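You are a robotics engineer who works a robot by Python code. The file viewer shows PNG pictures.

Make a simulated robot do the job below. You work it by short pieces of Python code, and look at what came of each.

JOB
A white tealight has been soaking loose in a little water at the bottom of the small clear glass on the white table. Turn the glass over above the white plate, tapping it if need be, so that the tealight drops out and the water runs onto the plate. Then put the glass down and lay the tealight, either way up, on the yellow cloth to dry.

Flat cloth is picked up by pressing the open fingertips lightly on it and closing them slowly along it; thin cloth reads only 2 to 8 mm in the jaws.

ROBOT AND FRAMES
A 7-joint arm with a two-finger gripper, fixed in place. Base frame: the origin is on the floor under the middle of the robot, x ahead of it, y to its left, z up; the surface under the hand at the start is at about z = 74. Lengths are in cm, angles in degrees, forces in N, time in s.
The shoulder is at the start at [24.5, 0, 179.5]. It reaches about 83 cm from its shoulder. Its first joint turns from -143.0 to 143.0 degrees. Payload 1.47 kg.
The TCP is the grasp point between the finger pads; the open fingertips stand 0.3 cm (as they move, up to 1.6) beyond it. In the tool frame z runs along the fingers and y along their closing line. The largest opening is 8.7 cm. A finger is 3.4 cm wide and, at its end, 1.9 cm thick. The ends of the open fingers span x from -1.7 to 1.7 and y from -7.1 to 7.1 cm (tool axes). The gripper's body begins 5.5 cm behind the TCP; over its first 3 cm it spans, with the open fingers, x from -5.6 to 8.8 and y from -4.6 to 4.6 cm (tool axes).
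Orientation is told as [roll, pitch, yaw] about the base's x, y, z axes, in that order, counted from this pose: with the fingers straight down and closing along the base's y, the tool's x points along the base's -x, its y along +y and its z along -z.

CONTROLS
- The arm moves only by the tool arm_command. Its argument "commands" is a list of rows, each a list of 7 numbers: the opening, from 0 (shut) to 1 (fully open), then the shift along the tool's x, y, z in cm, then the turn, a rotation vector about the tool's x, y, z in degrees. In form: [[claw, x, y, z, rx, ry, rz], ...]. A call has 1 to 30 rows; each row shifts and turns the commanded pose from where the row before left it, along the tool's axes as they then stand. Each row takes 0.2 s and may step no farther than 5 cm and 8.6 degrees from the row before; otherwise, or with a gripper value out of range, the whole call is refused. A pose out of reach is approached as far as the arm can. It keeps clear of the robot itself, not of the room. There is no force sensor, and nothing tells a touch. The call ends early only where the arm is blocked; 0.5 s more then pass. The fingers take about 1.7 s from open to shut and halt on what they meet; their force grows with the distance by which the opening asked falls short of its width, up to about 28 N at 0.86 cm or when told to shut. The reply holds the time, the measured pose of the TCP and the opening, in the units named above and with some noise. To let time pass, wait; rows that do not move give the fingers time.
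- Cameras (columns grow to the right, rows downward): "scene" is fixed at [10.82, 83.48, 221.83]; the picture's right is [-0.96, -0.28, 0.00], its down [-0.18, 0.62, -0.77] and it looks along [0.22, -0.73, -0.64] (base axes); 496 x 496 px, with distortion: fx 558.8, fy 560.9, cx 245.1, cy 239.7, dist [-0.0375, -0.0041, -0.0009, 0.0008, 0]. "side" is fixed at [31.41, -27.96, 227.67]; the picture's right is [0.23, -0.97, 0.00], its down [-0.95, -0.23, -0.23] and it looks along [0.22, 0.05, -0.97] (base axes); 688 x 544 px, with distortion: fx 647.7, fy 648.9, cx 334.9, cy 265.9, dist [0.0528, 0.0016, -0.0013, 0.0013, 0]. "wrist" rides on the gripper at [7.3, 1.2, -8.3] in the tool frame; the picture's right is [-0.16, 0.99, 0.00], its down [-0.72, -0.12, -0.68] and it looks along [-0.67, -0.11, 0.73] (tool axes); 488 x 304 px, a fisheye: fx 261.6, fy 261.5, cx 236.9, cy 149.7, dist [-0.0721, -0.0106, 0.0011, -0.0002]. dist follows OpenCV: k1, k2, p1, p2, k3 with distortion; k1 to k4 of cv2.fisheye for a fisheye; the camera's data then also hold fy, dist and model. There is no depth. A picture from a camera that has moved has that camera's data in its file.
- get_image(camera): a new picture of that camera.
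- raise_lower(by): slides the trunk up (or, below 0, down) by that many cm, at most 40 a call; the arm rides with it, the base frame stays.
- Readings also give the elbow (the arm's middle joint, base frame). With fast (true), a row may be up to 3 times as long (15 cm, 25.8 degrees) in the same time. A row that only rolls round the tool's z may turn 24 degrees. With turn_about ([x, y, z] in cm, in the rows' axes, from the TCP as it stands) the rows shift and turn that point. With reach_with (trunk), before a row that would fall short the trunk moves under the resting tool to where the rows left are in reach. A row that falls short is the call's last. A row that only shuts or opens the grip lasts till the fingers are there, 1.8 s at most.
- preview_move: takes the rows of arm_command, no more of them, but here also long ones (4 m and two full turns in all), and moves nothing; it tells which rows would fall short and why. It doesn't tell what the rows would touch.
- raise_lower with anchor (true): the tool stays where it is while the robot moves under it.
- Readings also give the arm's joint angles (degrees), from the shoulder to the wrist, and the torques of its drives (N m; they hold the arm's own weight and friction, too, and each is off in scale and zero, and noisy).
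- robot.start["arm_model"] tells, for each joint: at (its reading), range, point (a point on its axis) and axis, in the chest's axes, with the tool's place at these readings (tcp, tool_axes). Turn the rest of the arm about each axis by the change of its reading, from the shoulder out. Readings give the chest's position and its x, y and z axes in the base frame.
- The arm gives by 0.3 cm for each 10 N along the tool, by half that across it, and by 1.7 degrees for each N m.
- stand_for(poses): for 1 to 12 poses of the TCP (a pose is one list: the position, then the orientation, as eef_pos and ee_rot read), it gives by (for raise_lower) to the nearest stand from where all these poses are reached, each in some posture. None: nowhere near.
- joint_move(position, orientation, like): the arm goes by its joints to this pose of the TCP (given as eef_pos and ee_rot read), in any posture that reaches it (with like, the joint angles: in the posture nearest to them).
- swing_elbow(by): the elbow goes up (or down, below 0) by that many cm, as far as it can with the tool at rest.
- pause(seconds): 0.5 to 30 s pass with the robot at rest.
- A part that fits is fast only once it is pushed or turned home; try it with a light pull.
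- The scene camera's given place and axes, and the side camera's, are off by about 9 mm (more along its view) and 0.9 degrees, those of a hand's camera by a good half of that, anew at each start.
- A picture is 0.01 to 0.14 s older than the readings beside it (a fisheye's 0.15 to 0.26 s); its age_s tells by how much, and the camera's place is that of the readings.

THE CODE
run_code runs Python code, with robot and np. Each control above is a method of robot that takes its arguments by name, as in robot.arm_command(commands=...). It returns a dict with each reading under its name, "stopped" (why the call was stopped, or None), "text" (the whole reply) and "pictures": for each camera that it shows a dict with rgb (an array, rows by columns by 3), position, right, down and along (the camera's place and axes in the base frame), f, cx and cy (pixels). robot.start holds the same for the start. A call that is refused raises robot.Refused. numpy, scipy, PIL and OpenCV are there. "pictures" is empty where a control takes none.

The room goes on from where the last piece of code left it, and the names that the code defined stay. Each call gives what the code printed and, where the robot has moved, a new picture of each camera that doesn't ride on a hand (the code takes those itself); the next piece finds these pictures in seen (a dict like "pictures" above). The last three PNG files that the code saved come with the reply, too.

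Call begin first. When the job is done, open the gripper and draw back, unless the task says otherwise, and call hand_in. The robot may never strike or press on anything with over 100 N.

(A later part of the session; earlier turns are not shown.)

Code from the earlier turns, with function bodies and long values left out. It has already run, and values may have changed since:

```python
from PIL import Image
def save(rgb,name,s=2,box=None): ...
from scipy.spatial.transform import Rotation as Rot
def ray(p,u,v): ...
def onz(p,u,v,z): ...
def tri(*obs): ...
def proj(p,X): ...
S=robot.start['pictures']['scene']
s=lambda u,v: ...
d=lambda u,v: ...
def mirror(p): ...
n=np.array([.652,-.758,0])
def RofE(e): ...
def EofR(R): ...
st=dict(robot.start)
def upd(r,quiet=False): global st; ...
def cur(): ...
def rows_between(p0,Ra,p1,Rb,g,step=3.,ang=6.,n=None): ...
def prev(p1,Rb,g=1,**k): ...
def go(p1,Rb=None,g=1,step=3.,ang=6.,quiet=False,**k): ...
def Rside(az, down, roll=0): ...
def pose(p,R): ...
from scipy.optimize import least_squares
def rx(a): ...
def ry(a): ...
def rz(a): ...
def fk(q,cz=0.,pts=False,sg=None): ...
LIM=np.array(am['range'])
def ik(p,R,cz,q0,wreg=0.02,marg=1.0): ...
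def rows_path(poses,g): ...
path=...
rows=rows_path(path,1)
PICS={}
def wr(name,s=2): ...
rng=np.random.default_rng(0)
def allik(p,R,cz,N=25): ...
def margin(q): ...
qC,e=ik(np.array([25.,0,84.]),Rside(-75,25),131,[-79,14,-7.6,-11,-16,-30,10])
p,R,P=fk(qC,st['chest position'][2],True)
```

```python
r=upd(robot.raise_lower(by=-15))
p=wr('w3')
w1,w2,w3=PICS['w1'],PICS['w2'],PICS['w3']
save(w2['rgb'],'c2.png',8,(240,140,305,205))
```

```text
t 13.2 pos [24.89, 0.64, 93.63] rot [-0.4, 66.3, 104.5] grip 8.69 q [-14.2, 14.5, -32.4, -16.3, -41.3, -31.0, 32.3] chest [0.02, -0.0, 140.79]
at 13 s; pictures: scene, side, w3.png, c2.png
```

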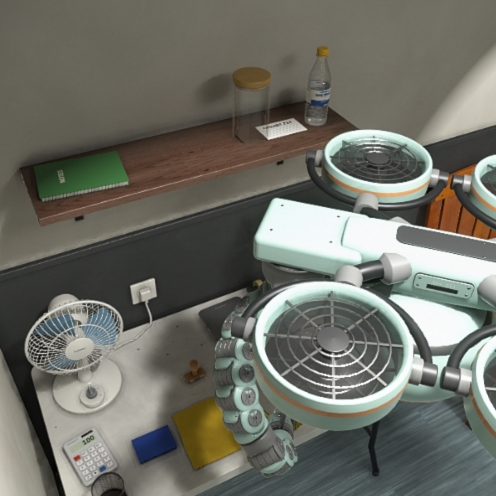

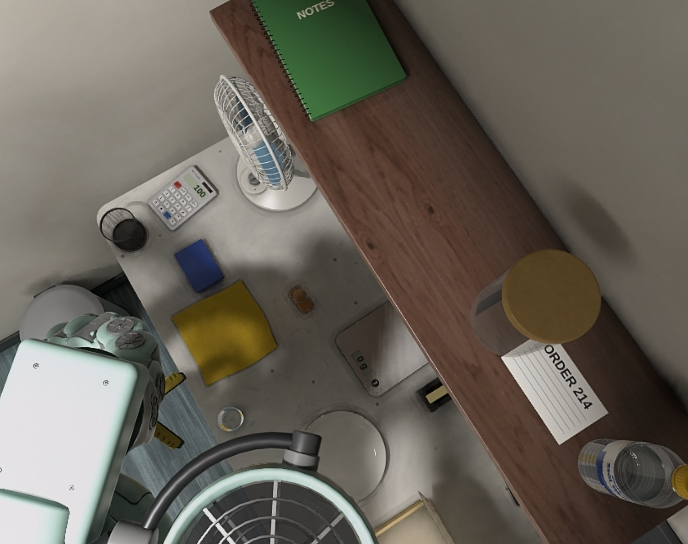

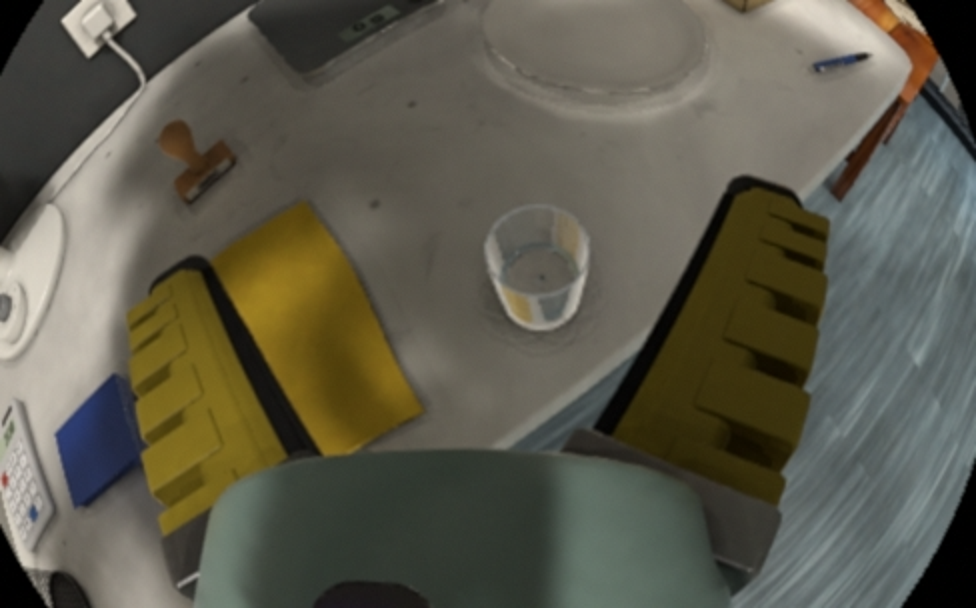

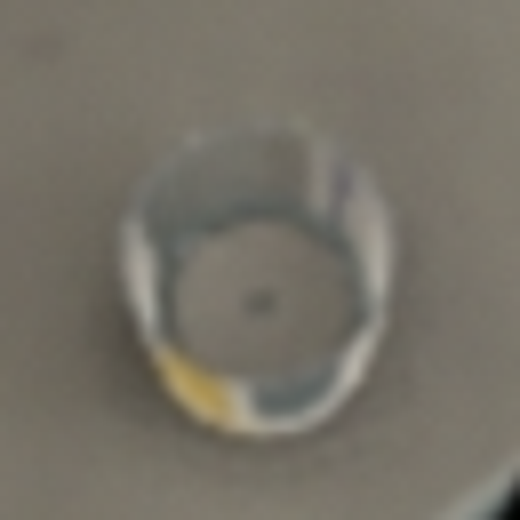

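```python
h=lambda p,u,v:(p,u/2-.25,v/2-.25)
print('dot1',tri(h(w1,245,92),h(w2,423,289),h(w3,374,204)))
print('dot2',tri(h(w1,158,135),h(w2,446,202),h(w3,411,104)))
print('cloth2',tri(h(w1,268,150),h(w2,369,283),h(w3,304,200)))
print('cloth1',tri(h(w2,467,443),h(w3,424,410)))
print('wick',tri(h(w2,545,355),h(w3,542,277)))
save(w3['rgb'],'c3.png',10,(230,90,310,180))
save(w2['rgb'],'c2.png',8,(240,20,360,120))
```

```text
dot1 (array([ 37.48, -12.91,  75.16]), [0.3, 0.13, 0.21])
dot2 (array([ 37.32, -22.58,  75.34]), [0.25, 0.13, 0.23])
cloth2 (array([ 42.87, -12.53,  75.78]), [0.19, 0.03, 0.17])
cloth1 (array([30.63,  0.59, 74.78]), [0.0, 0.0])
wick (array([25.06, -7.48, 77.22]), [0.12, 0.12])
at 13 s; pictures: c3.png, c2.png
```

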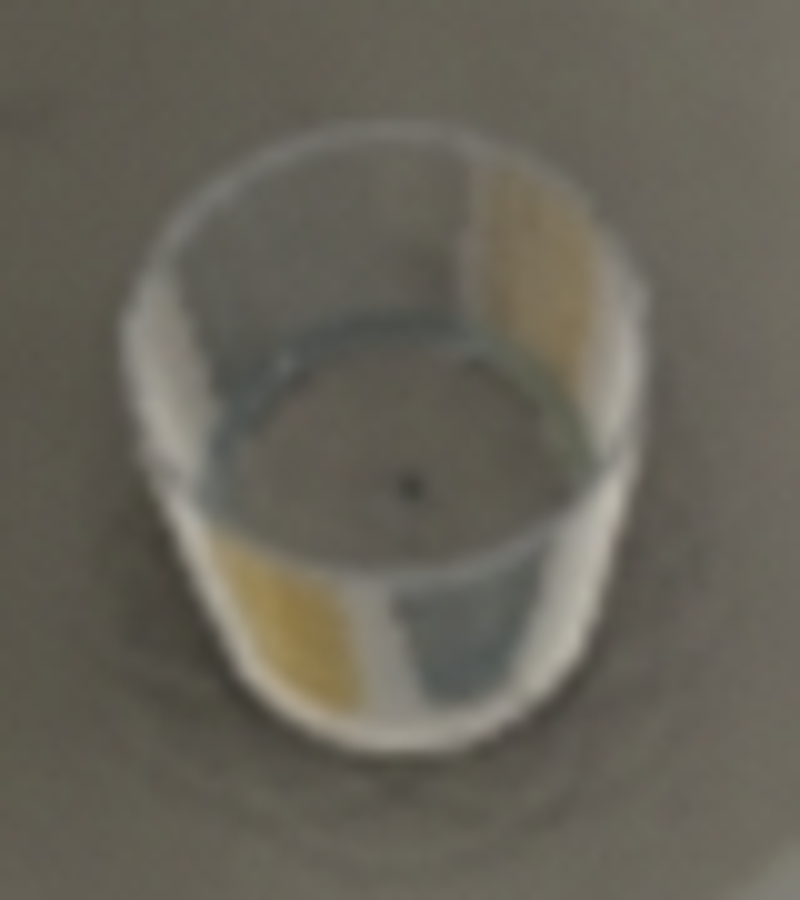

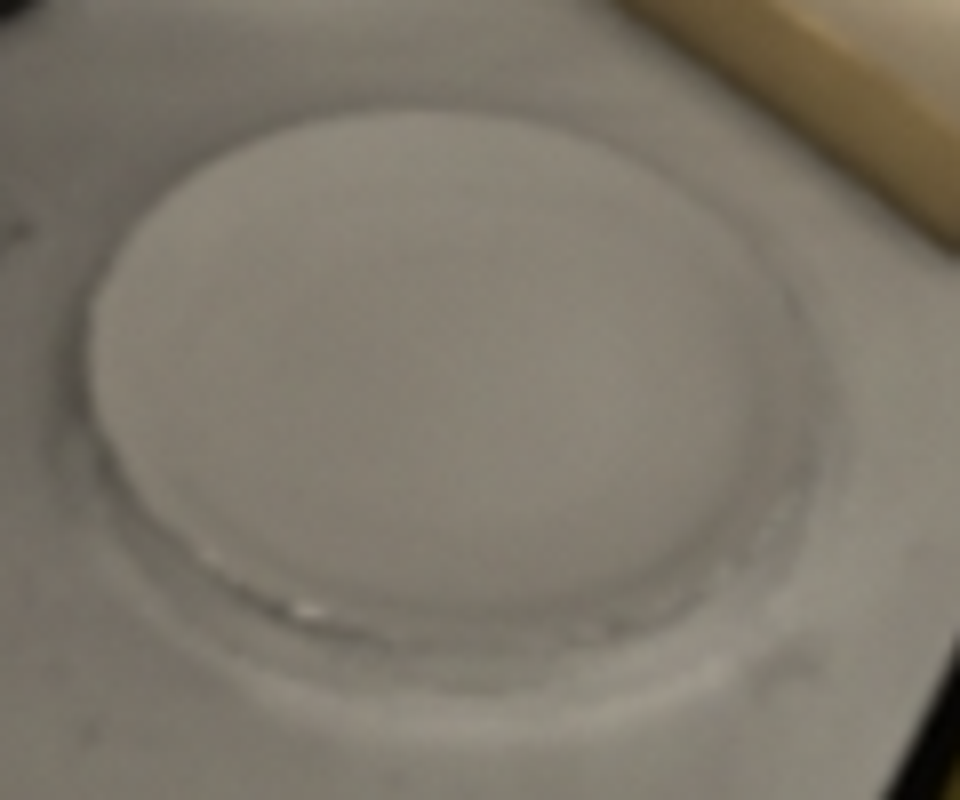

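```python
for uv in [(495,447),(640,350),(830,172)]: 
    P=onz(*h(w3,*uv),74.7);print('edge',P,P@n)
c3=lambda u,v:(w3,230+u/10-.5,90+v/10-.5)
c2=lambda u,v:(w2,240+u/8-.5,140+v/8-.5)
c2p=lambda u,v:(w2,240+u/8-.5,20+v/8-.5)
def fitcirc(obs,x0,zfix=None):
    def f(x):
        z=x[2] if zfix is None else zfix
        return [np.linalg.norm(onz(*o,z)[:2]-x[:2])-x[3] for o in obs]+([x[2]-z] if zfix else [])
    r=least_squares(f,x0);return r.x,np.abs(r.fun).max()
rim3=[c3(*a) for a in [(390,120),(250,165),(165,245),(122,340),(145,450),(220,540),(380,578),(520,545),(620,450),(648,330),(600,220),(500,145)]]
rim2=[c2(*a) for a in [(260,125),(160,165),(120,250),(160,345),(260,385),(360,340),(395,250),(350,155)]]
print('rim',fitcirc(rim3+rim2,[25,-7.5,81,2.6]))
for z in (79,80,81,82): print(z,fitcirc(rim3,[25,-7.5,z,2.6],z),fitcirc(rim2,[25,-7.5,z,2.6],z))
bot=[c3(*a) for a in [(240,670),(300,728),(390,755),(480,735),(560,670)]]
print('bot',fitcirc(bot,[25,-7.5,75,2.3],74.8))
pl2=[c2p(*a) for a in [(420,108),(250,145),(130,240),(87,350),(120,480),(205,560),(305,612),(460,645),(600,630),(760,540),(825,400),(790,290),(620,150)]]
pl3=[h(w3,*a) for a in [(484,25),(495,52),(530,78),(590,92),(650,88),(695,68),(708,42)]]
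print('plate',fitcirc(pl2+pl3,[23,-32,77,10]))
for z in (76,77,78): print(z,fitcirc(pl2,[23,-32,77,10],z),fitcirc(pl3,[23,-32,77,10],z))
```

```text
edge [26.17  1.99 74.7 ] 15.558842942139837
edge [18.75 -4.79 74.7 ] 15.85708492133068
edge [  2.92 -21.19  74.7 ] 17.968231525243567
rim (array([25.12, -7.39, 80.79,  2.63]), np.float64(0.0952836256023164))
79 (array([25.3 , -8.36, 79.  ,  2.83]), np.float64(0.06850581470150985)) (array([25.3 , -7.96, 79.  ,  2.76]), np.float64(0.028306207246239445))
80 (array([25.18, -7.82, 80.  ,  2.71]), np.float64(0.0657367899394381)) (array([25.23, -7.63, 80.  ,  2.69]), np.float64(0.027594280920966163))
81 (array([25.06, -7.28, 81.  ,  2.6 ]), np.float64(0.06296776034019214)) (array([25.16, -7.31, 81.  ,  2.62]), np.float64(0.026882354324099023))
82 (array([24.94, -6.75, 82.  ,  2.48]), np.float64(0.06019873311376234)) (array([25.09, -6.98, 82.  ,  2.55]), np.float64(0.02617042700849659))
bot (array([25.15, -7.43, 74.8 ,  2.26]), np.float64(0.018920783198144164))
plate (array([ 23.18, -33.97,  76.17,  10.15]), np.float64(0.21467599050617991))
76 (array([ 23.19, -34.12,  76.  ,  10.2 ]), np.float64(0.20092774224217536)) (array([ 23.17, -34.11,  76.  ,  10.14]), np.float64(0.19248094880886235))
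77 (array([ 23.17, -33.2 ,  77.  ,   9.96]), np.float64(0.1962287778280274)) (array([ 23.14, -32.7 ,  77.  ,   9.77]), np.float64(0.18554229151494717))
78 (array([ 23.16, -32.29,  78.  ,   9.73]), np.float64(0.19152981626651489)) (array([ 23.12, -31.29,  78.  ,   9.41]), np.float64(0.17860353579916222))
at 13 s; pictures: none, as the robot has not moved
```

```python
from PIL import ImageDraw
box=(40,80,140,190);sc=9
im=Image.fromarray(S['rgb']).crop(box).resize(((box[2]-box[0])*sc,(box[3]-box[1])*sc),Image.BICUBIC);dr=ImageDraw.Draw(im)
p0=np.array(robot.start['eef_pos']);Rr=RofE(robot.start['ee_rot'])
for z in (0,-5.5,-8.5,-12.2):
    for x in (-5.6,0,8.8):
        uv=(proj(S,p0+Rr@np.array([x,0,z]))[0]+.5-box[:2])*sc
        dr.ellipse([uv[0]-4,uv[1]-4,uv[0]+4,uv[1]+4],fill='red');dr.text(uv+6,f'{x},{z}',fill='white')
im.save('g.png')
save(seen['scene']['rgb'],'g2.png',7,(220,380,330,490))
```

```text
at 13 s; pictures: g.png, g2.png
```

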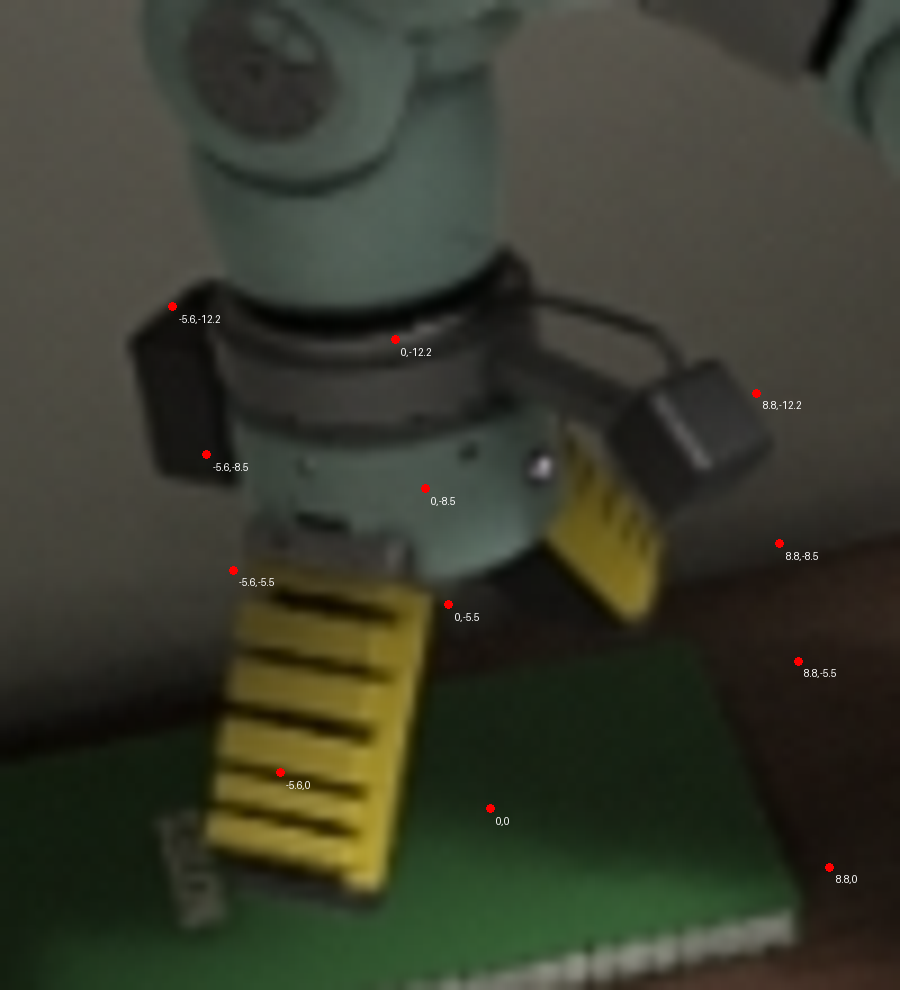

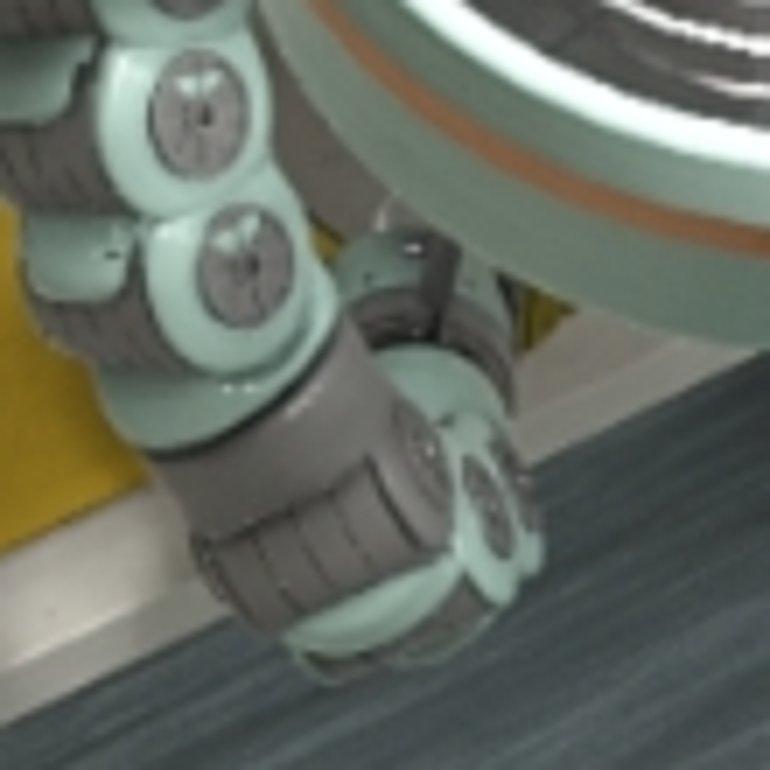

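```python
G=np.array([25.12,-7.4]);PL=np.array([23.2,-33.8]);ZT=74.7
def hv(az): return np.array([np.cos(np.radians(az)),np.sin(np.radians(az)),0])
def track(poses,cz,q,show=True,sub=4):
    out=[];pp,RR=fk(q,cz)
    for p,R in poses:
        rv=Rot.from_matrix(RR.T@R).as_rotvec();emax=0
        for i in range(1,sub+1):
            q,e=ik(pp+(p-pp)*i/sub,RR@Rot.from_rotvec(rv*i/sub).as_matrix(),cz,q,wreg=.01);emax=max(e,emax)
        pp,RR=p,R;out.append(q)
        if show: print('  ',p,q,'err %.2f'%emax,'marg %.0f'%margin(q))
    return out
for czz in (126,128,130):
  for az in (-58,):
    g=np.r_[G,78.2]
    qg,e=ik(g,Rside(az,15),czz,[-79,14,-7.6,-11,-16,-30,10]);print(czz,az,qg,e)
    track([(g-9*hv(az),Rside(az,15)),(g,Rside(az,15)),(g+[0,0,6],Rside(az,15)),(np.array([21,-33,84.]),Rside(-75,15))]+[(np.array([21,-33,83.+(2 if a>140 else 0)]),Rside(-75,15,-a)) for a in (60,120,150,180)],czz,qg)
```

```text
126 -58 [-47.71  12.31 -21.92 -16.   -44.45 -29.13  36.27] 0.8452634045366395
   [20.35  0.23 78.2 ] [-55.02  11.48 -25.13  -9.   -36.35 -35.5   25.97] err 0.00 marg 10
   [25.12 -7.4  78.2 ] [-47.43  12.28 -21.94 -16.   -44.68 -29.19  36.33] err 0.85 marg 4
   [25.12 -7.4  84.2 ] [-44.    12.7  -26.74 -16.   -36.31 -32.09  37.61] err 4.62 marg 4
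   [ 21. -33.  84.] [-127.07    9.71  -22.49  -16.     48.16  -11.67    9.97] err 6.79 marg 4
   [ 21. -33.  83.] [-126.99    9.52  -21.55  -16.     47.95  -11.5   -51.74] err 4.64 marg 4
   [ 21. -33.  83.] [-126.99    9.52  -21.55  -16.     47.94  -11.5  -111.74] err 4.14 marg 4
   [ 21. -33.  85.] [-127.19    9.93  -23.53  -16.     48.58  -11.83 -138.26] err 5.44 marg 4
   [ 21. -33.  85.] [-127.19    9.93  -23.53  -16.     48.57  -11.83 -168.26] err 5.44 marg 4
128 -58 [-82.75  15.54 -15.34 -15.9  -21.21 -23.17  24.53] 0.0012636478722066577
   [20.35  0.23 78.2 ] [-91.51  15.67 -14.57  -8.92 -12.6  -31.13  16.24] err 0.00 marg 24
   [25.12 -7.4  78.2 ] [-83.79  15.64 -15.11 -15.94 -20.44 -23.02  24.09] err 0.00 marg 4
   [25.12 -7.4  84.2 ] [-45.05  12.5  -24.96 -16.   -39.51 -31.15  37.13] err 3.40 marg 4
   [ 21. -33.  84.] [-126.87    9.35  -20.69  -16.     47.75  -11.32    6.66] err 5.40 marg 4
   [ 21. -33.  83.] [-126.81    9.21  -19.91  -16.     47.73  -11.15  -54.91] err 3.31 marg 4
   [ 21. -33.  83.] [-126.81    9.21  -19.91  -16.     47.72  -11.15 -114.91] err 2.80 marg 4
   [ 21. -33.  85.] [-126.99    9.52  -21.55  -16.     47.94  -11.5  -141.74] err 4.14 marg 4
   [ 21. -33.  85.] [-126.34    9.42  -21.52  -16.     46.72  -11.44 -171.  ] err 4.15 marg 1
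130 -58 [-85.87  13.78 -12.89 -13.17 -22.86 -24.65  21.51] 0.0008022910507632174
   [20.35  0.23 78.2 ] [-97.26  13.13 -11.52  -4.86 -13.66 -33.43  12.46] err 0.00 marg 17
   [25.12 -7.4  78.2 ] [-87.69  13.94 -12.51 -13.23 -21.43 -24.42  20.82] err 0.00 marg 15
   [25.12 -7.4  84.2 ] [-46.19  12.37 -23.38 -16.   -42.26 -30.18  36.7 ] err 2.14 marg 4
   [ 21. -33.  84.] [-126.68    9.07  -19.18  -16.     47.66  -10.95    3.64] err 3.97 marg 4
   [ 21. -33.  83.] [-126.65    8.95  -18.51  -16.     47.82  -10.77  -57.85] err 1.94 marg 4
   [ 21. -33.  83.] [-126.65    8.95  -18.51  -16.     47.82  -10.77 -117.85] err 1.41 marg 4
   [ 21. -33.  85.] [-126.81    9.21  -19.91  -16.     47.73  -11.15 -144.91] err 2.80 marg 4
   [ 21. -33.  85.] [-123.35    8.7   -19.64  -16.     41.08  -10.84 -171.  ] err 2.81 marg 1
at 13 s; pictures: none, as the robot has not moved
```

```python
az=-58;g=np.r_[G,78.2]
for czz in (130,131):
    qg,e=ik(g,Rside(az,15),czz,[-79,14,-7.6,-11,-16,-30,10]);print(czz,az,qg,e)
    o=track([(g-9*hv(az),Rside(az,15)),(g,Rside(az,15))],czz,qg)
    for up in (7,):
      for azp in (-58,-75):
        print('up',up,azp)
        track([(np.array([21,-33,85.]),Rside(azp,15))]+[(np.array([21,-33,83.+(2 if a>140 else 0)]),Rside(azp,15,-a)) for a in (60,120,150,180)]+[(np.array([21,-33,88.]),Rside(azp,0,-180))],czz+up,o[-1])
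```

```text
130 -58 [-85.87  13.78 -12.89 -13.17 -22.86 -24.65  21.51] 0.0008022910507632174
   [20.35  0.23 78.2 ] [-97.26  13.13 -11.52  -4.86 -13.66 -33.43  12.46] err 0.00 marg 17
   [25.12 -7.4  78.2 ] [-87.69  13.94 -12.51 -13.23 -21.43 -24.42  20.82] err 0.00 marg 15
up 7 -58
   [ 21. -33.  85.] [-102.06   -0.68  -15.73   -5.66  -28.42  -21.8    40.74] err 0.00 marg 39
   [ 21. -33.  83.] [-84.9   -6.48 -11.77   0.35 -48.66 -25.95 -30.01] err 0.00 marg 39
   [ 21. -33.  83.] [-79.61  -6.14 -10.57  -0.98 -53.28 -25.29 -88.43] err 0.00 marg 41
   [ 21. -33.  85.] [ -82.31   -2.02  -12.01   -7.47  -49.91  -22.08 -105.52] err 0.00 marg 38
   [ 21. -33.  85.] [ -80.04   -2.13  -11.48   -7.67  -52.4   -22.15 -135.07] err 0.00 marg 37
   [ 21. -33.  88.] [ -63.77   -7.64   -7.48    0.33  -61.01  -30.62 -154.03] err 0.00 marg 18
up 7 -75
   [ 21. -33.  85.] [-92.31   2.72  -9.76 -12.28 -21.83 -13.45  33.61] err 0.00 marg 19
   [ 21. -33.  83.] [-83.44   0.21  -7.16  -8.81 -32.05 -16.61 -28.73] err 0.00 marg 33
   [ 21. -33.  83.] [-77.16   0.01  -5.94  -9.05 -39.75 -16.89 -86.88] err 0.00 marg 32
   [ 21. -33.  85.] [ -75.94    1.95   -6.35  -12.83  -45.24  -14.75 -107.96] err 0.00 marg 17
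   [ 21. -33.  85.] [ -72.22    1.84   -5.49  -12.95  -50.28  -15.13 -136.4 ] err 0.00 marg 16
   [ 21. -33.  88.] [ -64.52   -0.39   -3.85   -8.3   -43.69  -23.04 -151.09] err 0.00 marg 21
131 -58 [-87.47  12.78 -11.83 -11.58 -23.3  -25.53  19.68] 0.0004916227013735915
   [20.35  0.23 78.2 ] [-103.04   11.46   -9.26   -1.8   -12.09  -35.23    9.5 ] err 0.00 marg 11
   [25.12 -7.4  78.2 ] [-91.25  13.11 -11.05 -11.71 -20.26 -25.09  18.34] err 0.00 marg 21
up 7 -58
   [ 21. -33.  85.] [-100.23   -2.79  -14.85   -2.7   -31.98  -23.89   36.66] err 0.00 marg 41
   [ 21. -33.  83.] [-49.5   -8.97  -2.59   1.09 -80.29 -24.75 -36.06] err 0.29 marg 43
   [ 21. -33.  83.] [-49.34  -8.97  -2.55   1.09 -80.43 -24.74 -96.06] err 0.29 marg 43
   [ 21. -33.  85.] [ -53.39   -4.08   -3.92   -7.19  -80.49  -23.86 -106.53] err 0.00 marg 39
   [ 21. -33.  85.] [ -52.25   -4.08   -3.59   -7.24  -81.7   -23.91 -136.42] err 0.00 marg 36
   [ 21. -33.  88.] [ -47.4    -8.83   -3.07    1.32  -76.22  -29.9  -158.  ] err 0.60 marg 14
up 7 -75
   [ 21. -33.  85.] [-94.04   1.85  -9.51 -10.44 -19.08 -14.72  30.34] err 0.00 marg 26
   [ 21. -33.  83.] [-86.53  -1.05  -7.36  -6.2  -27.34 -18.22 -33.27] err 0.00 marg 43
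   [ 21. -33.  83.] [-81.86  -1.21  -6.54  -6.42 -32.62 -18.29 -92.37] err 0.00 marg 42
   [ 21. -33.  85.] [ -80.75    1.2    -7.01  -10.92  -36.92  -15.42 -114.  ] err 0.00 marg 24
   [ 21. -33.  85.] [ -77.09    1.08   -6.25  -11.05  -41.71  -15.68 -142.61] err 0.00 marg 24
   [ 21. -33.  88.] [ -70.03   -1.73   -4.74   -5.52  -37.09  -24.44 -156.17] err 0.00 marg 16
at 13 s; pictures: none, as the robot has not moved
```

```python
az=-58
pg=np.r_[G,78.2]-9*hv(az)
prev(pg+[0,0,11.5],Rside(az,15))
go(pg+[0,0,11.5],Rside(az,15))
upd(robot.pause(seconds=.5),True)
wr('w4')
go(pg+[0,0,12.5],Rside(az,15,-50))
upd(robot.pause(seconds=.5),True)
wr('w5')
go(pg+[0,0,12.5],Rside(az,15,50))
upd(robot.pause(seconds=.5),True)
wr('w6')
go(pg+[0,0,11.5],Rside(az,15))
```

```text
every row is in reach
t 15.0 pos [20.27, 0.12, 89.72] rot [0.6, 75.0, 122.9] grip 8.69 q [-58.2, 4.7, -21.7, -0.4, -56.4, -39.5, 10.6] chest [0.01, -0.06, 140.97]  
t 17.8 pos [20.49, 0.37, 90.85] rot [71.0, 38.4, -160.1] grip 8.69 q [-75.5, 12.2, -18.7, -6.1, -27.0, -34.6, -31.4] chest [0.01, -0.07, 140.92]  
t 22.1 pos [20.34, 0.1, 90.54] rot [-70.9, 38.7, 44.1] grip 8.69 q [-82.3, 13.4, -17.0, -7.0, -20.8, -33.2, 67.9] chest [-0.13, 0.04, 140.83]  
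t 24.8 pos [20.24, 0.01, 89.74] rot [0.3, 75.0, 121.9] grip 8.69 q [-79.7, 11.5, -17.0, -4.8, -26.1, -34.8, 16.6] chest [-0.14, 0.03, 140.83]
at 25 s; pictures: scene, side, w4.png, w5.png, w6.png
```

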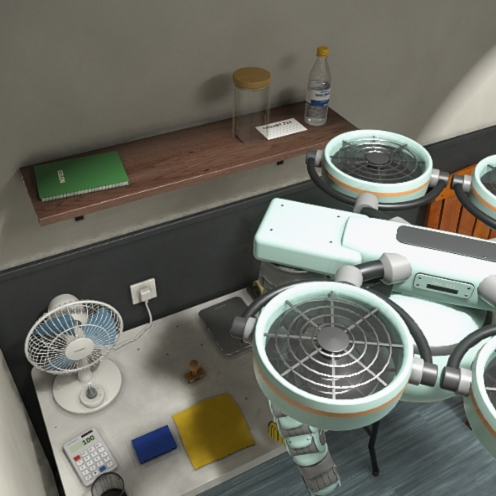

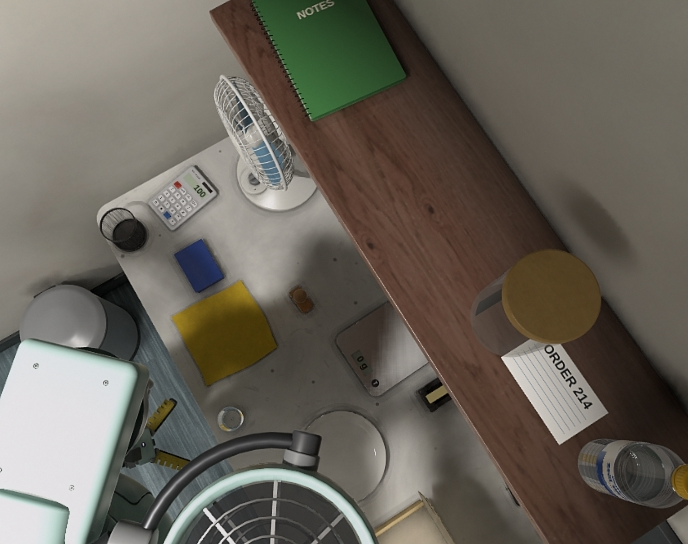

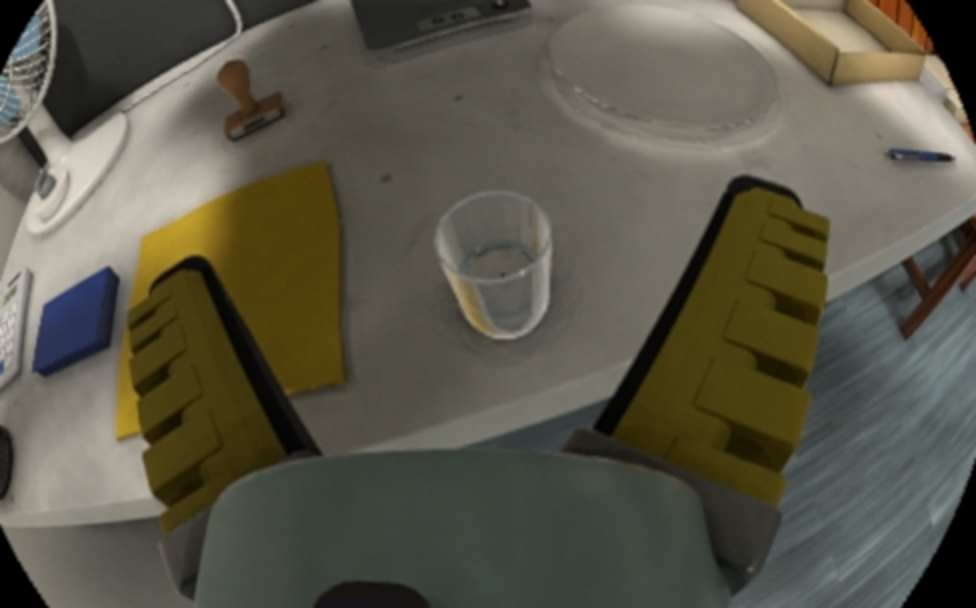

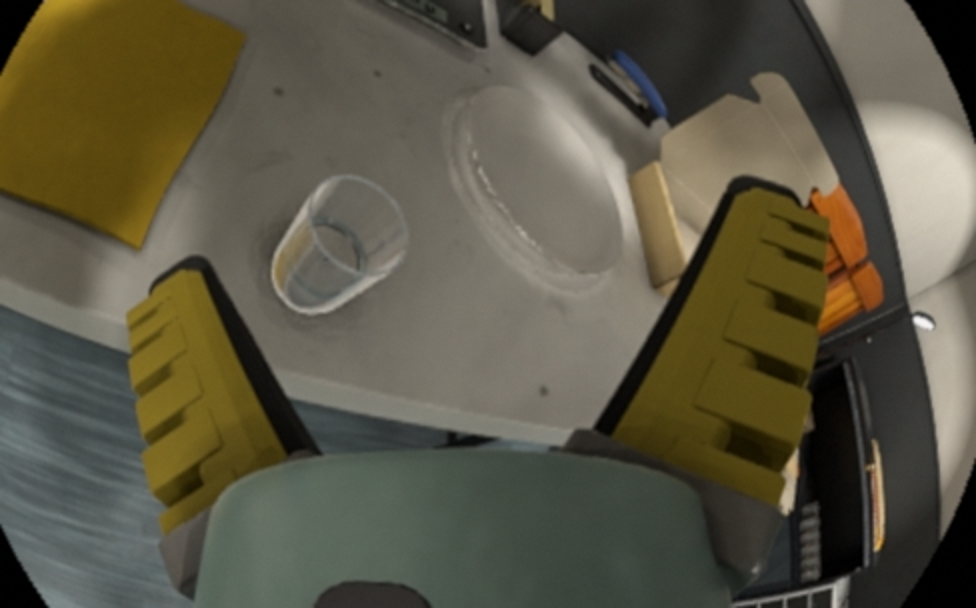

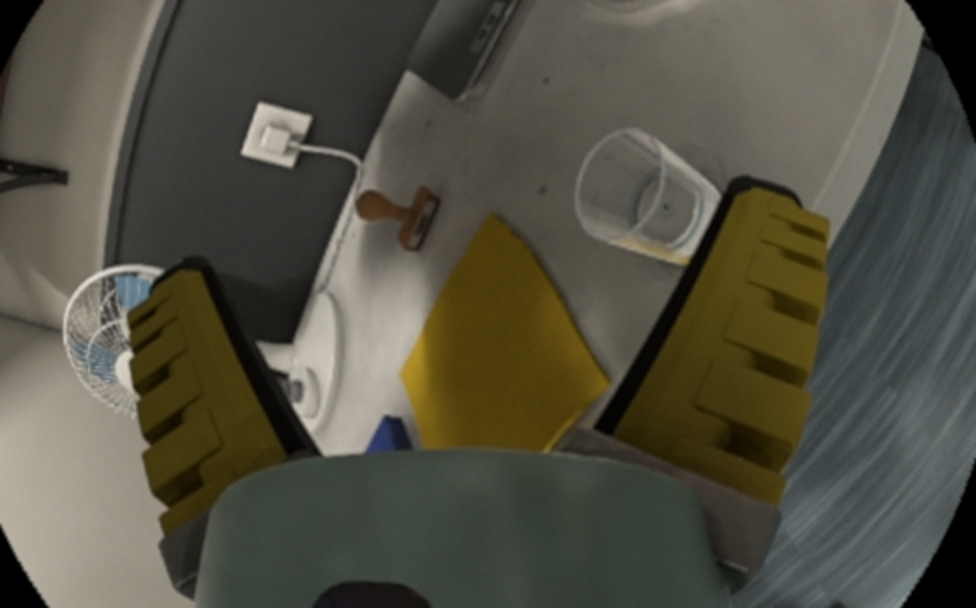

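```python
def dark(name,u,v,r=3):
    g_=PICS[name]['rgb'].astype(float).mean(2);u=u/2-.25;v=v/2-.25
    for it in range(2):
        iu,iv=int(round(u)),int(round(v));pt=g_[iv-r:iv+r+1,iu-r:iu+r+1]
        wgt=np.clip(np.median(pt)-pt,0,None);wgt=np.clip(wgt-.3*wgt.max(),0,None)
        yy,xx=np.mgrid[-r:r+1,-r:r+1];u=iu+(wgt*xx).sum()/wgt.sum();v=iv+(wgt*yy).sum()/wgt.sum()
    return (name,u,v)
hp=lambda name,u,v:(name,u/2-.25,v/2-.25)
OBS={'d1':[dark('w1',245,92),dark('w2',423,289),dark('w3',374,204),dark('w4',386,177),dark('w5',278,91),dark('w6',542,190)],
'd2':[dark('w1',158,135),dark('w2',446,202),dark('w3',411,104),dark('w4',459,97),dark('w5',377,73),dark('w6',546,80)],
'd4':[dark('w2',297,160),dark('w4',324,46),dark('w6',428,123)],
'wick':[dark('w2',545,355,2),dark('w3',542,277,2),dark('w4',503,274,2),dark('w6',666,205,2)],
'c1':[hp('w3',424,410),hp('w4',345,382),hp('w5',140,248),hp('w6',610,383)],
'c2':[hp('w1',268,150),hp('w2',369,283),hp('w3',304,200),hp('w4',327,163),hp('w5',246,37),hp('w6',494,212)],
'c3':[hp('w1',458,249),hp('w4',141,238),hp('w6',401,375)],
'c4':[hp('w1',578,69),hp('w4',117,439)]}
def adj(p,c,e=None):
    q=dict(p);A=np.stack([p['right'],p['down'],p['along']],1)
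    q['position']=p['position']+A@c[:3];B=A@Rot.from_rotvec(np.radians(c[3:6])).as_matrix()
    if e is not None:
        Re=Rot.from_rotvec(np.radians(e[3:])).as_matrix();B=Re@B;q['position']=q['position']+e[:3]
    q['right'],q['down'],q['along']=B.T;return q
def bundle(OBS):
    names=sorted({o[0] for v in OBS.values() for o in v});keys=list(OBS)
    X0=np.array([tri(*[(PICS[a],u,v) for a,u,v in OBS[k]])[0] for k in keys])
    def f(x):
        c=x[:6];E=x[6:6+6*len(names)].reshape(-1,6);X=x[6+6*len(names):].reshape(-1,3)
        cams={a:adj(PICS[a],c,E[i]) for i,a in enumerate(names)};res=[]
        for k,Xk in zip(keys,X):
            for a,u,v in OBS[k]: res+=list((proj(cams[a],Xk)[0]-[u,v])/(.8 if k[0]=='c' else .4))
        zs=[Xk[2] for k,Xk in zip(keys,X) if k[0]=='d'];res+=list((np.array(zs)-np.mean(zs))/.03)
        return np.r_[res,c[:3]/.35,c[3:]/.4,(E/np.array([.07]*3+[.2]*3)).ravel()]
    r=least_squares(f,np.r_[np.zeros(6+6*len(names)),X0.ravel()])
    cov=np.linalg.inv(r.jac.T@r.jac);sd=np.sqrt(np.diag(cov))
    X=r.x[6+6*len(names):].reshape(-1,3)
    print('cam',r.x[:6],sd[:6],'cost',r.cost,len(r.fun))
    for k,a,b,s_ in zip(keys,X0,X,sd[6+6*len(names):].reshape(-1,3)): print(k,a,b,s_)
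    return r.x[:6],{a:adj(PICS[a],r.x[:6],r.x[6+6*i:12+6*i]) for i,a in enumerate(names)},dict(zip(keys,X))
CAL,CAMS,PT=bundle(OBS)
```

```text
cam [ 0.    0.14  0.27 -0.08  0.44  0.54] [0.15 0.16 0.23 0.18 0.22 0.27] cost 12.017645932690986 113
d1 [ 37.75 -13.16  74.23] [ 37.56 -13.18  73.89] [0.14 0.15 0.23]
d2 [ 37.6  -23.13  74.3 ] [ 37.32 -23.16  73.89] [0.15 0.22 0.24]
d4 [ 58.53 -28.51  74.3 ] [ 57.81 -28.49  73.89] [0.3  0.26 0.24]
wick [25.13 -7.65 76.72] [24.82 -7.34 76.84] [0.13 0.15 0.2 ]
c1 [31.02  0.67 73.76] [30.59  0.72 74.19] [0.17 0.16 0.32]
c2 [ 43.33 -12.87  74.56] [ 43.19 -12.98  74.15] [0.2  0.17 0.28]
c3 [56.14 -0.14 75.02] [56.63 -0.27 74.27] [0.33 0.16 0.35]
c4 [43.71 13.07 74.83] [44.17 13.24 74.02] [0.24 0.23 0.34]
at 25 s; pictures: none, as the robot has not moved
```

```python
ZT=73.95
def sub(obs,old,name): return [(CAMS[name],u,v) for _,u,v in obs]
rimA=sub(rim3,0,'w3')+sub(rim2,0,'w2')
rimA+=[h(CAMS['w4'],*a) for a in [(495,191),(455,205),(436,240),(450,268),(495,283),(535,268),(552,235),(535,203)]]
rimA+=[h(CAMS['w5'],*a) for a in [(345,175),(312,198),(312,235),(335,265),(365,277),(398,262),(408,230),(388,192)]]
rimA+=[h(CAMS['w6'],*a) for a in [(628,128),(590,155),(575,200),(585,232),(610,241),(648,222),(664,178),(655,142)]]
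print('rim',fitcirc(rimA,[25,-7.5,81,2.6]))
print('bot',fitcirc(sub(bot,0,'w3')+[h(CAMS['w4'],*a) for a in [(470,322),(503,339),(535,326)]]+[h(CAMS['w5'],*a) for a in [(272,275),(282,302),(310,315)]],[25,-7.5,75,2.3],ZT+.1))
plA=sub(pl2,0,'w2')+sub(pl3,0,'w3')+[h(CAMS['w4'],*a) for a in [(550,55),(580,92),(640,120),(720,132),(765,118),(777,90),(640,5)]]+[h(CAMS['w5'],*a) for a in [(495,86),(466,125),(480,178),(530,243),(585,275),(622,240),(600,160)]]
print('plate',fitcirc(plA,[23,-32,77,10]))
upd(robot.raise_lower(by=-9))
upd(robot.pause(seconds=.5),True)
wr('w7')
```

```text
rim (array([24.9 , -7.29, 80.3 ,  2.66]), np.float64(0.1672292377673359))
bot (array([24.94, -7.33, 74.05,  2.23]), np.float64(0.11749570084008365))
plate (array([ 22.62, -33.66,  75.88,  10.18]), np.float64(0.8005320874402244))
t 26.5 pos [20.33, 0.15, 80.73] rot [-0.4, 75.0, 121.4] grip 8.69 q [-82.2, 11.6, -16.2, -4.5, -24.7, -34.8, 15.9] chest [0.01, -0.11, 132.05]
at 27 s; pictures: scene, side, w7.png
```

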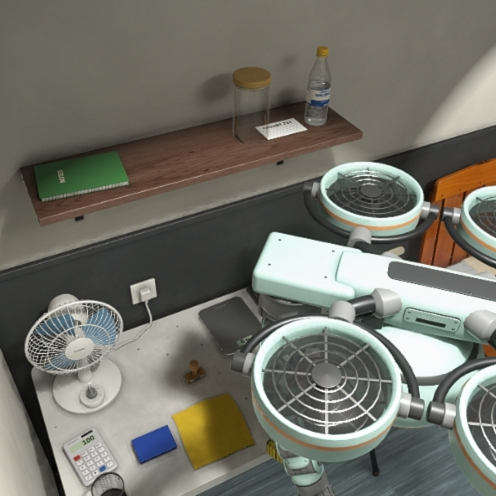

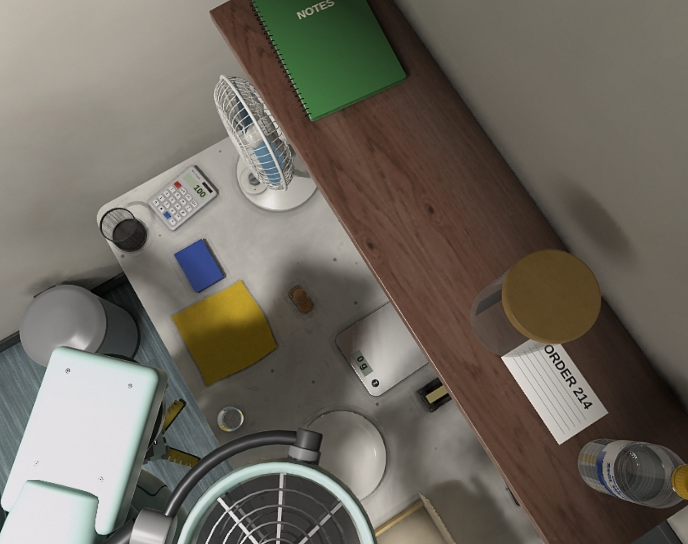

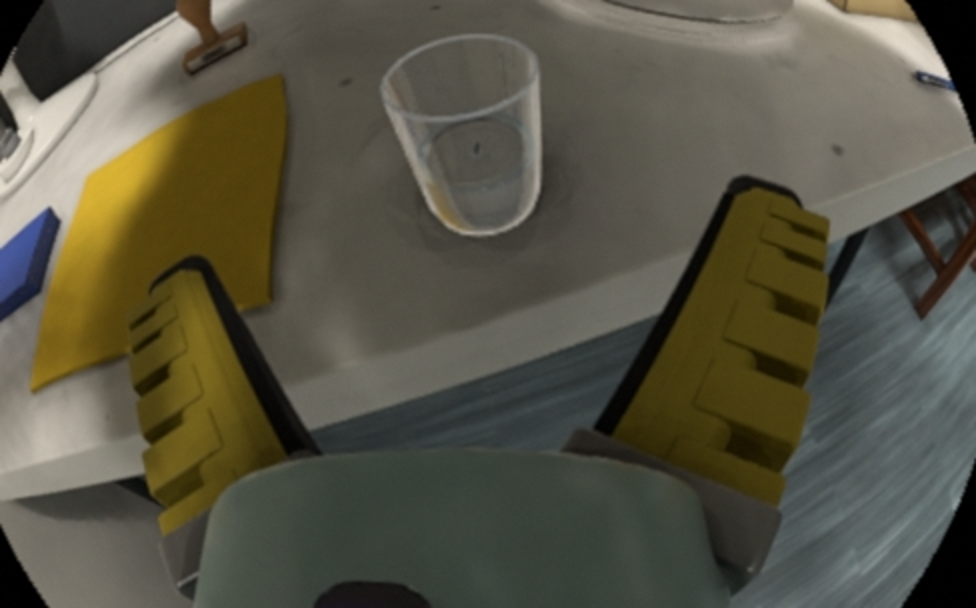

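```python
G=np.array([24.9,-7.3]);PL=np.array([22.7,-33.6])
def circ(c,z,r,N=40): a=np.linspace(0,2*np.pi,N,endpoint=False);return np.c_[c[0]+r*np.cos(a),c[1]+r*np.sin(a),np.full(N,z)]
def overlay(name,sets,s=2,box=None,out=None):
    p=adj(PICS[name],CAL);im=Image.fromarray(p['rgb']);box=box or (0,0,im.width,im.height)
    im=im.crop(box);im=im.resize((im.width*s,im.height*s),Image.BICUBIC);dr=ImageDraw.Draw(im)
    for X in sets:
        for uv in (proj(p,X)+.5-box[:2])*s: dr.ellipse([uv[0]-1,uv[1]-1,uv[0]+1,uv[1]+1],fill='red')
    im.save((out or name)+'.png')
w7=adj(PICS['w7'],CAL)
for uv in [(280,387),(480,322),(690,258)]:
    P=onz(*h(w7,*uv),ZT);print('edge',P,P@n)
print(np.r_[G,0]@n)
upd(robot.raise_lower(by=-2.5))
g=np.r_[G,77.3]
go(g-4.5*hv(az),Rside(az,15),step=1.2)
upd(robot.pause(seconds=.5),True)
wr('w8');overlay('w8',[circ(G,80.3,2.66),circ(G,74,2.23),[cur()[0]]])
```

```text
edge [27.82  3.57 73.95] 15.42790029116712
edge [22.28 -1.94 73.95] 15.997930217389595
edge [16.19 -7.56 73.95] 16.282230587998736
21.7682
t 27.9 pos [20.29, 0.17, 78.19] rot [-0.4, 75.0, 121.4] grip 8.69 q [-82.8, 11.5, -16.0, -4.2, -24.7, -35.0, 15.5] chest [-0.0, 0.03, 129.81]  
t 29.1 pos [22.62, -3.58, 77.2] rot [-0.6, 75.0, 121.2] grip 8.69 q [-81.8, 12.0, -14.7, -7.9, -25.5, -30.6, 18.4] chest [-0.0, 0.03, 129.81]
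at 30 s; pictures: scene, side, w8.png
```

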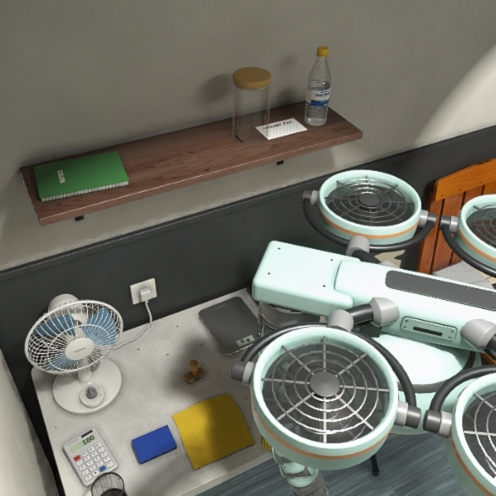

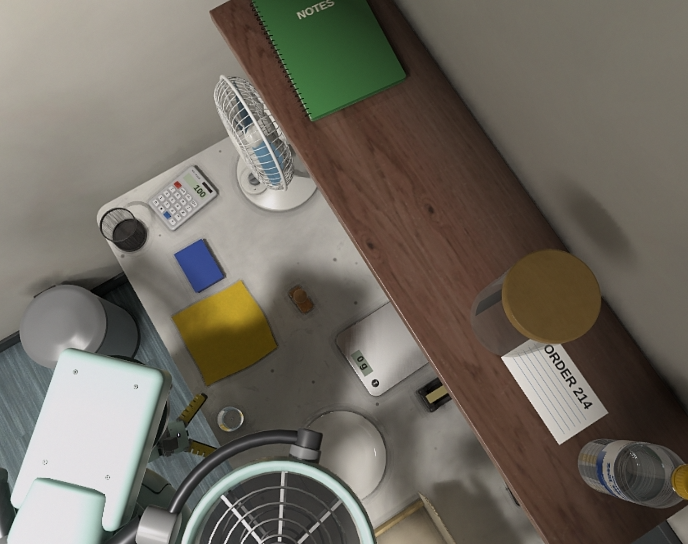

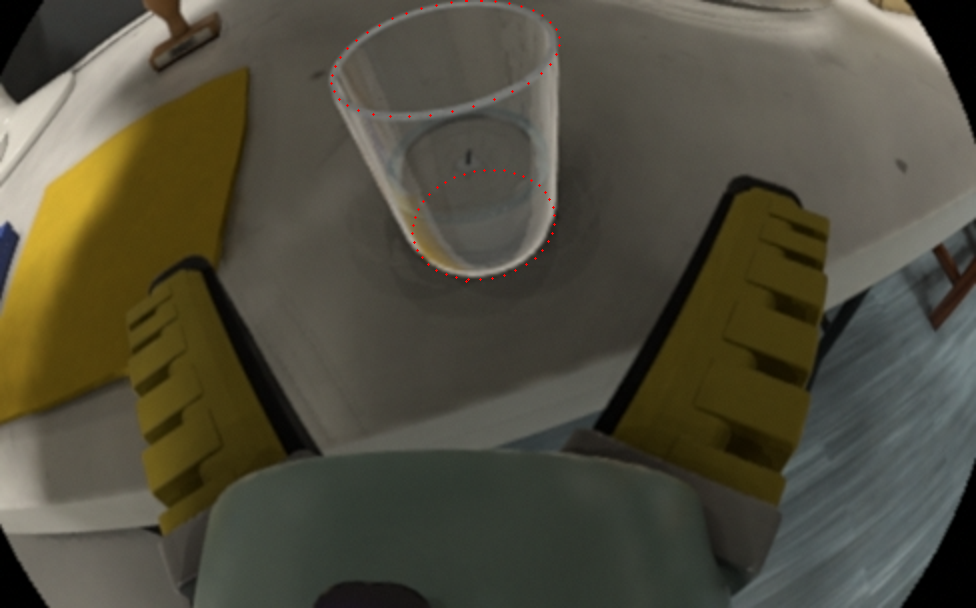

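```python
def intool(name):
    p=adj(PICS[name],CAL);tp,R=p['tcp'];q=dict(p)
    q['position']=R.T@(p['position']-tp)
    for k in('right','down','along'):q[k]=R.T@p[k]
    return q
WT=intool('w8');print({k:WT[k] for k in('position','right','down','along')})
def onx(p,u,v,x):
    o,d_=ray(p,u,v);return o+d_*(x-o[0])/d_[0]
for uv in [(205,262),(262,358),(318,452),(732,185),(665,307),(598,428),(180,262),(765,180)]:
    print(uv,onx(*h(WT,*uv),1.7),onx(*h(WT,*uv),1.0))
```

```text
{'position': array([ 7.01,  1.21, -8.22]), 'right': array([-0.16,  0.99, -0.01]), 'down': array([-0.72, -0.13, -0.68]), 'along': array([-0.67, -0.1 ,  0.73])}
(205, 262) [ 1.7  -5.55 -0.12] [ 1.   -6.45  0.95]
(262, 358) [ 1.7  -3.01 -3.17] [ 1.   -3.56 -2.51]
(318, 452) [ 1.7  -1.66 -4.95] [ 1.   -2.03 -4.52]
(732, 185) [ 1.7   5.64 -0.06] [1.   6.22 1.01]
(665, 307) [ 1.7   3.19 -3.11] [ 1.    3.45 -2.44]
(598, 428) [ 1.7   1.87 -4.95] [ 1.    1.96 -4.52]
(180, 262) [ 1.7  -6.46  0.11] [ 1.   -7.47  1.21]
(765, 180) [1.7  6.52 0.05] [1.   7.22 1.14]
at 30 s; pictures: none, as the robot has not moved
```

```python
def grip(gv,n=1): return upd(robot.arm_command(commands=[[float(gv),0,0,0,0,0,0]]*n))
grip(.55,2);upd(robot.pause(seconds=.5),True)
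wr('w9')
```

```text
t 30.9 pos [22.63, -3.46, 77.3] rot [-0.8, 75.0, 121.5] grip 4.94 q [-82.0, 12.0, -14.8, -8.0, -25.7, -30.6, 18.6] chest [-0.0, 0.03, 129.81]
at 31 s; pictures: scene, side, w9.png
```

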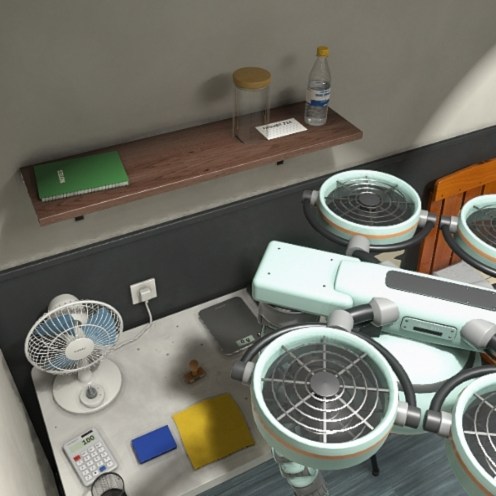

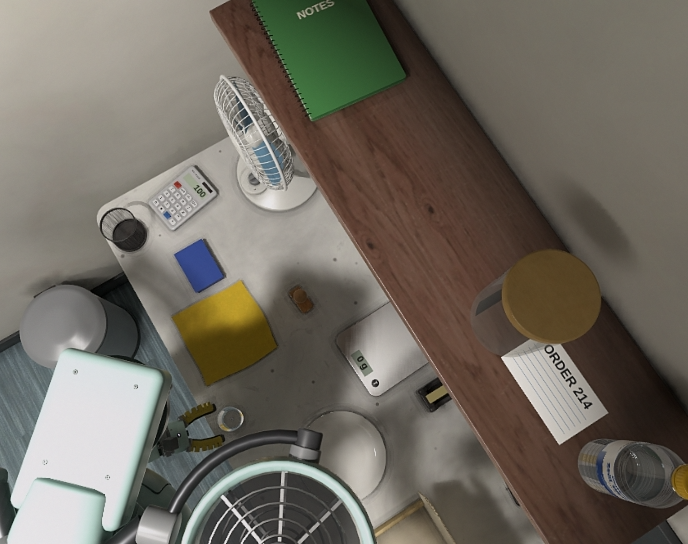

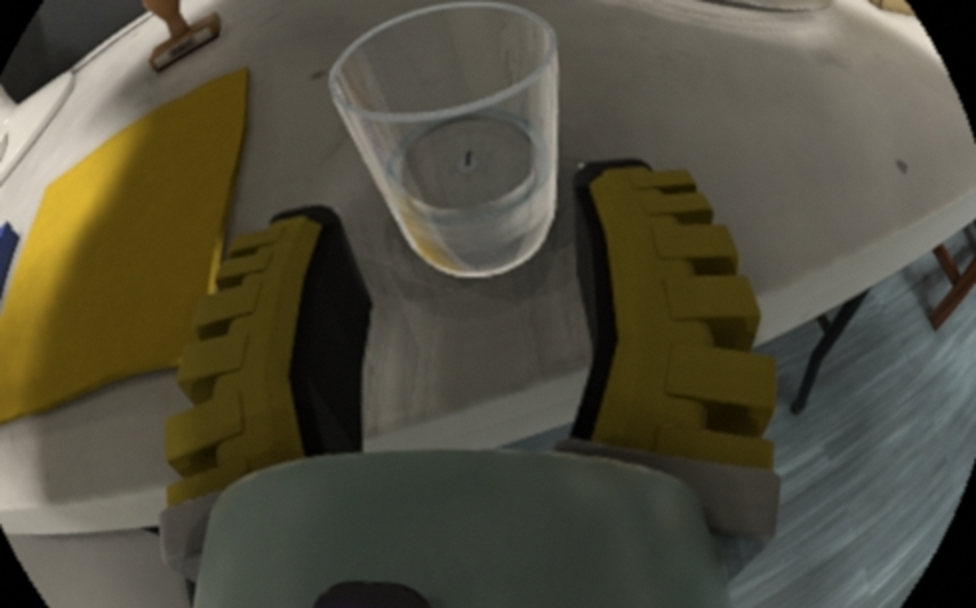

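```python
for uv in [(330,212),(312,260),(298,330),(292,375),(303,450),(578,180),(598,240),(606,300),(607,345),(583,438),(345,235),(371,303),(363,440)]:
    print(uv,onx(*h(WT,*uv),1.7),onx(*h(WT,*uv),-1.7))
save(PICS['w9']['rgb'],'c.png',4,(80,60,400,260))
save(seen['side']['rgb'],'d.png',10,(150,380,260,470))
```

```text
(330, 212) [ 1.7  -2.64  0.85] [-1.7  -5.1   6.65]
(312, 260) [ 1.7  -2.65 -0.78] [-1.7  -5.12  3.97]
(298, 330) [ 1.7  -2.47 -2.63] [-1.7  -4.82  0.95]
(292, 375) [ 1.7  -2.35 -3.58] [-1.7  -4.62 -0.61]
(303, 450) [ 1.7  -1.89 -4.91] [-1.7  -3.87 -2.8 ]
(578, 180) [1.7  2.53 0.63] [-1.7   3.37  6.29]
(598, 240) [ 1.7   2.52 -1.37] [-1.7   3.35  3.  ]
(606, 300) [ 1.7   2.36 -2.81] [-1.7   3.09  0.65]
(607, 345) [ 1.7   2.21 -3.67] [-1.7   2.84 -0.76]
(583, 438) [ 1.7   1.68 -5.06] [-1.7   1.98 -3.04]
(345, 235) [ 1.7  -2.09 -0.14] [-1.7  -4.21  5.03]
(371, 303) [ 1.7  -1.25 -2.21] [-1.7  -2.82  1.63]
(363, 440) [ 1.7  -1.04 -4.79] [-1.7  -2.48 -2.6 ]
at 31 s; pictures: c.png, d.png
```

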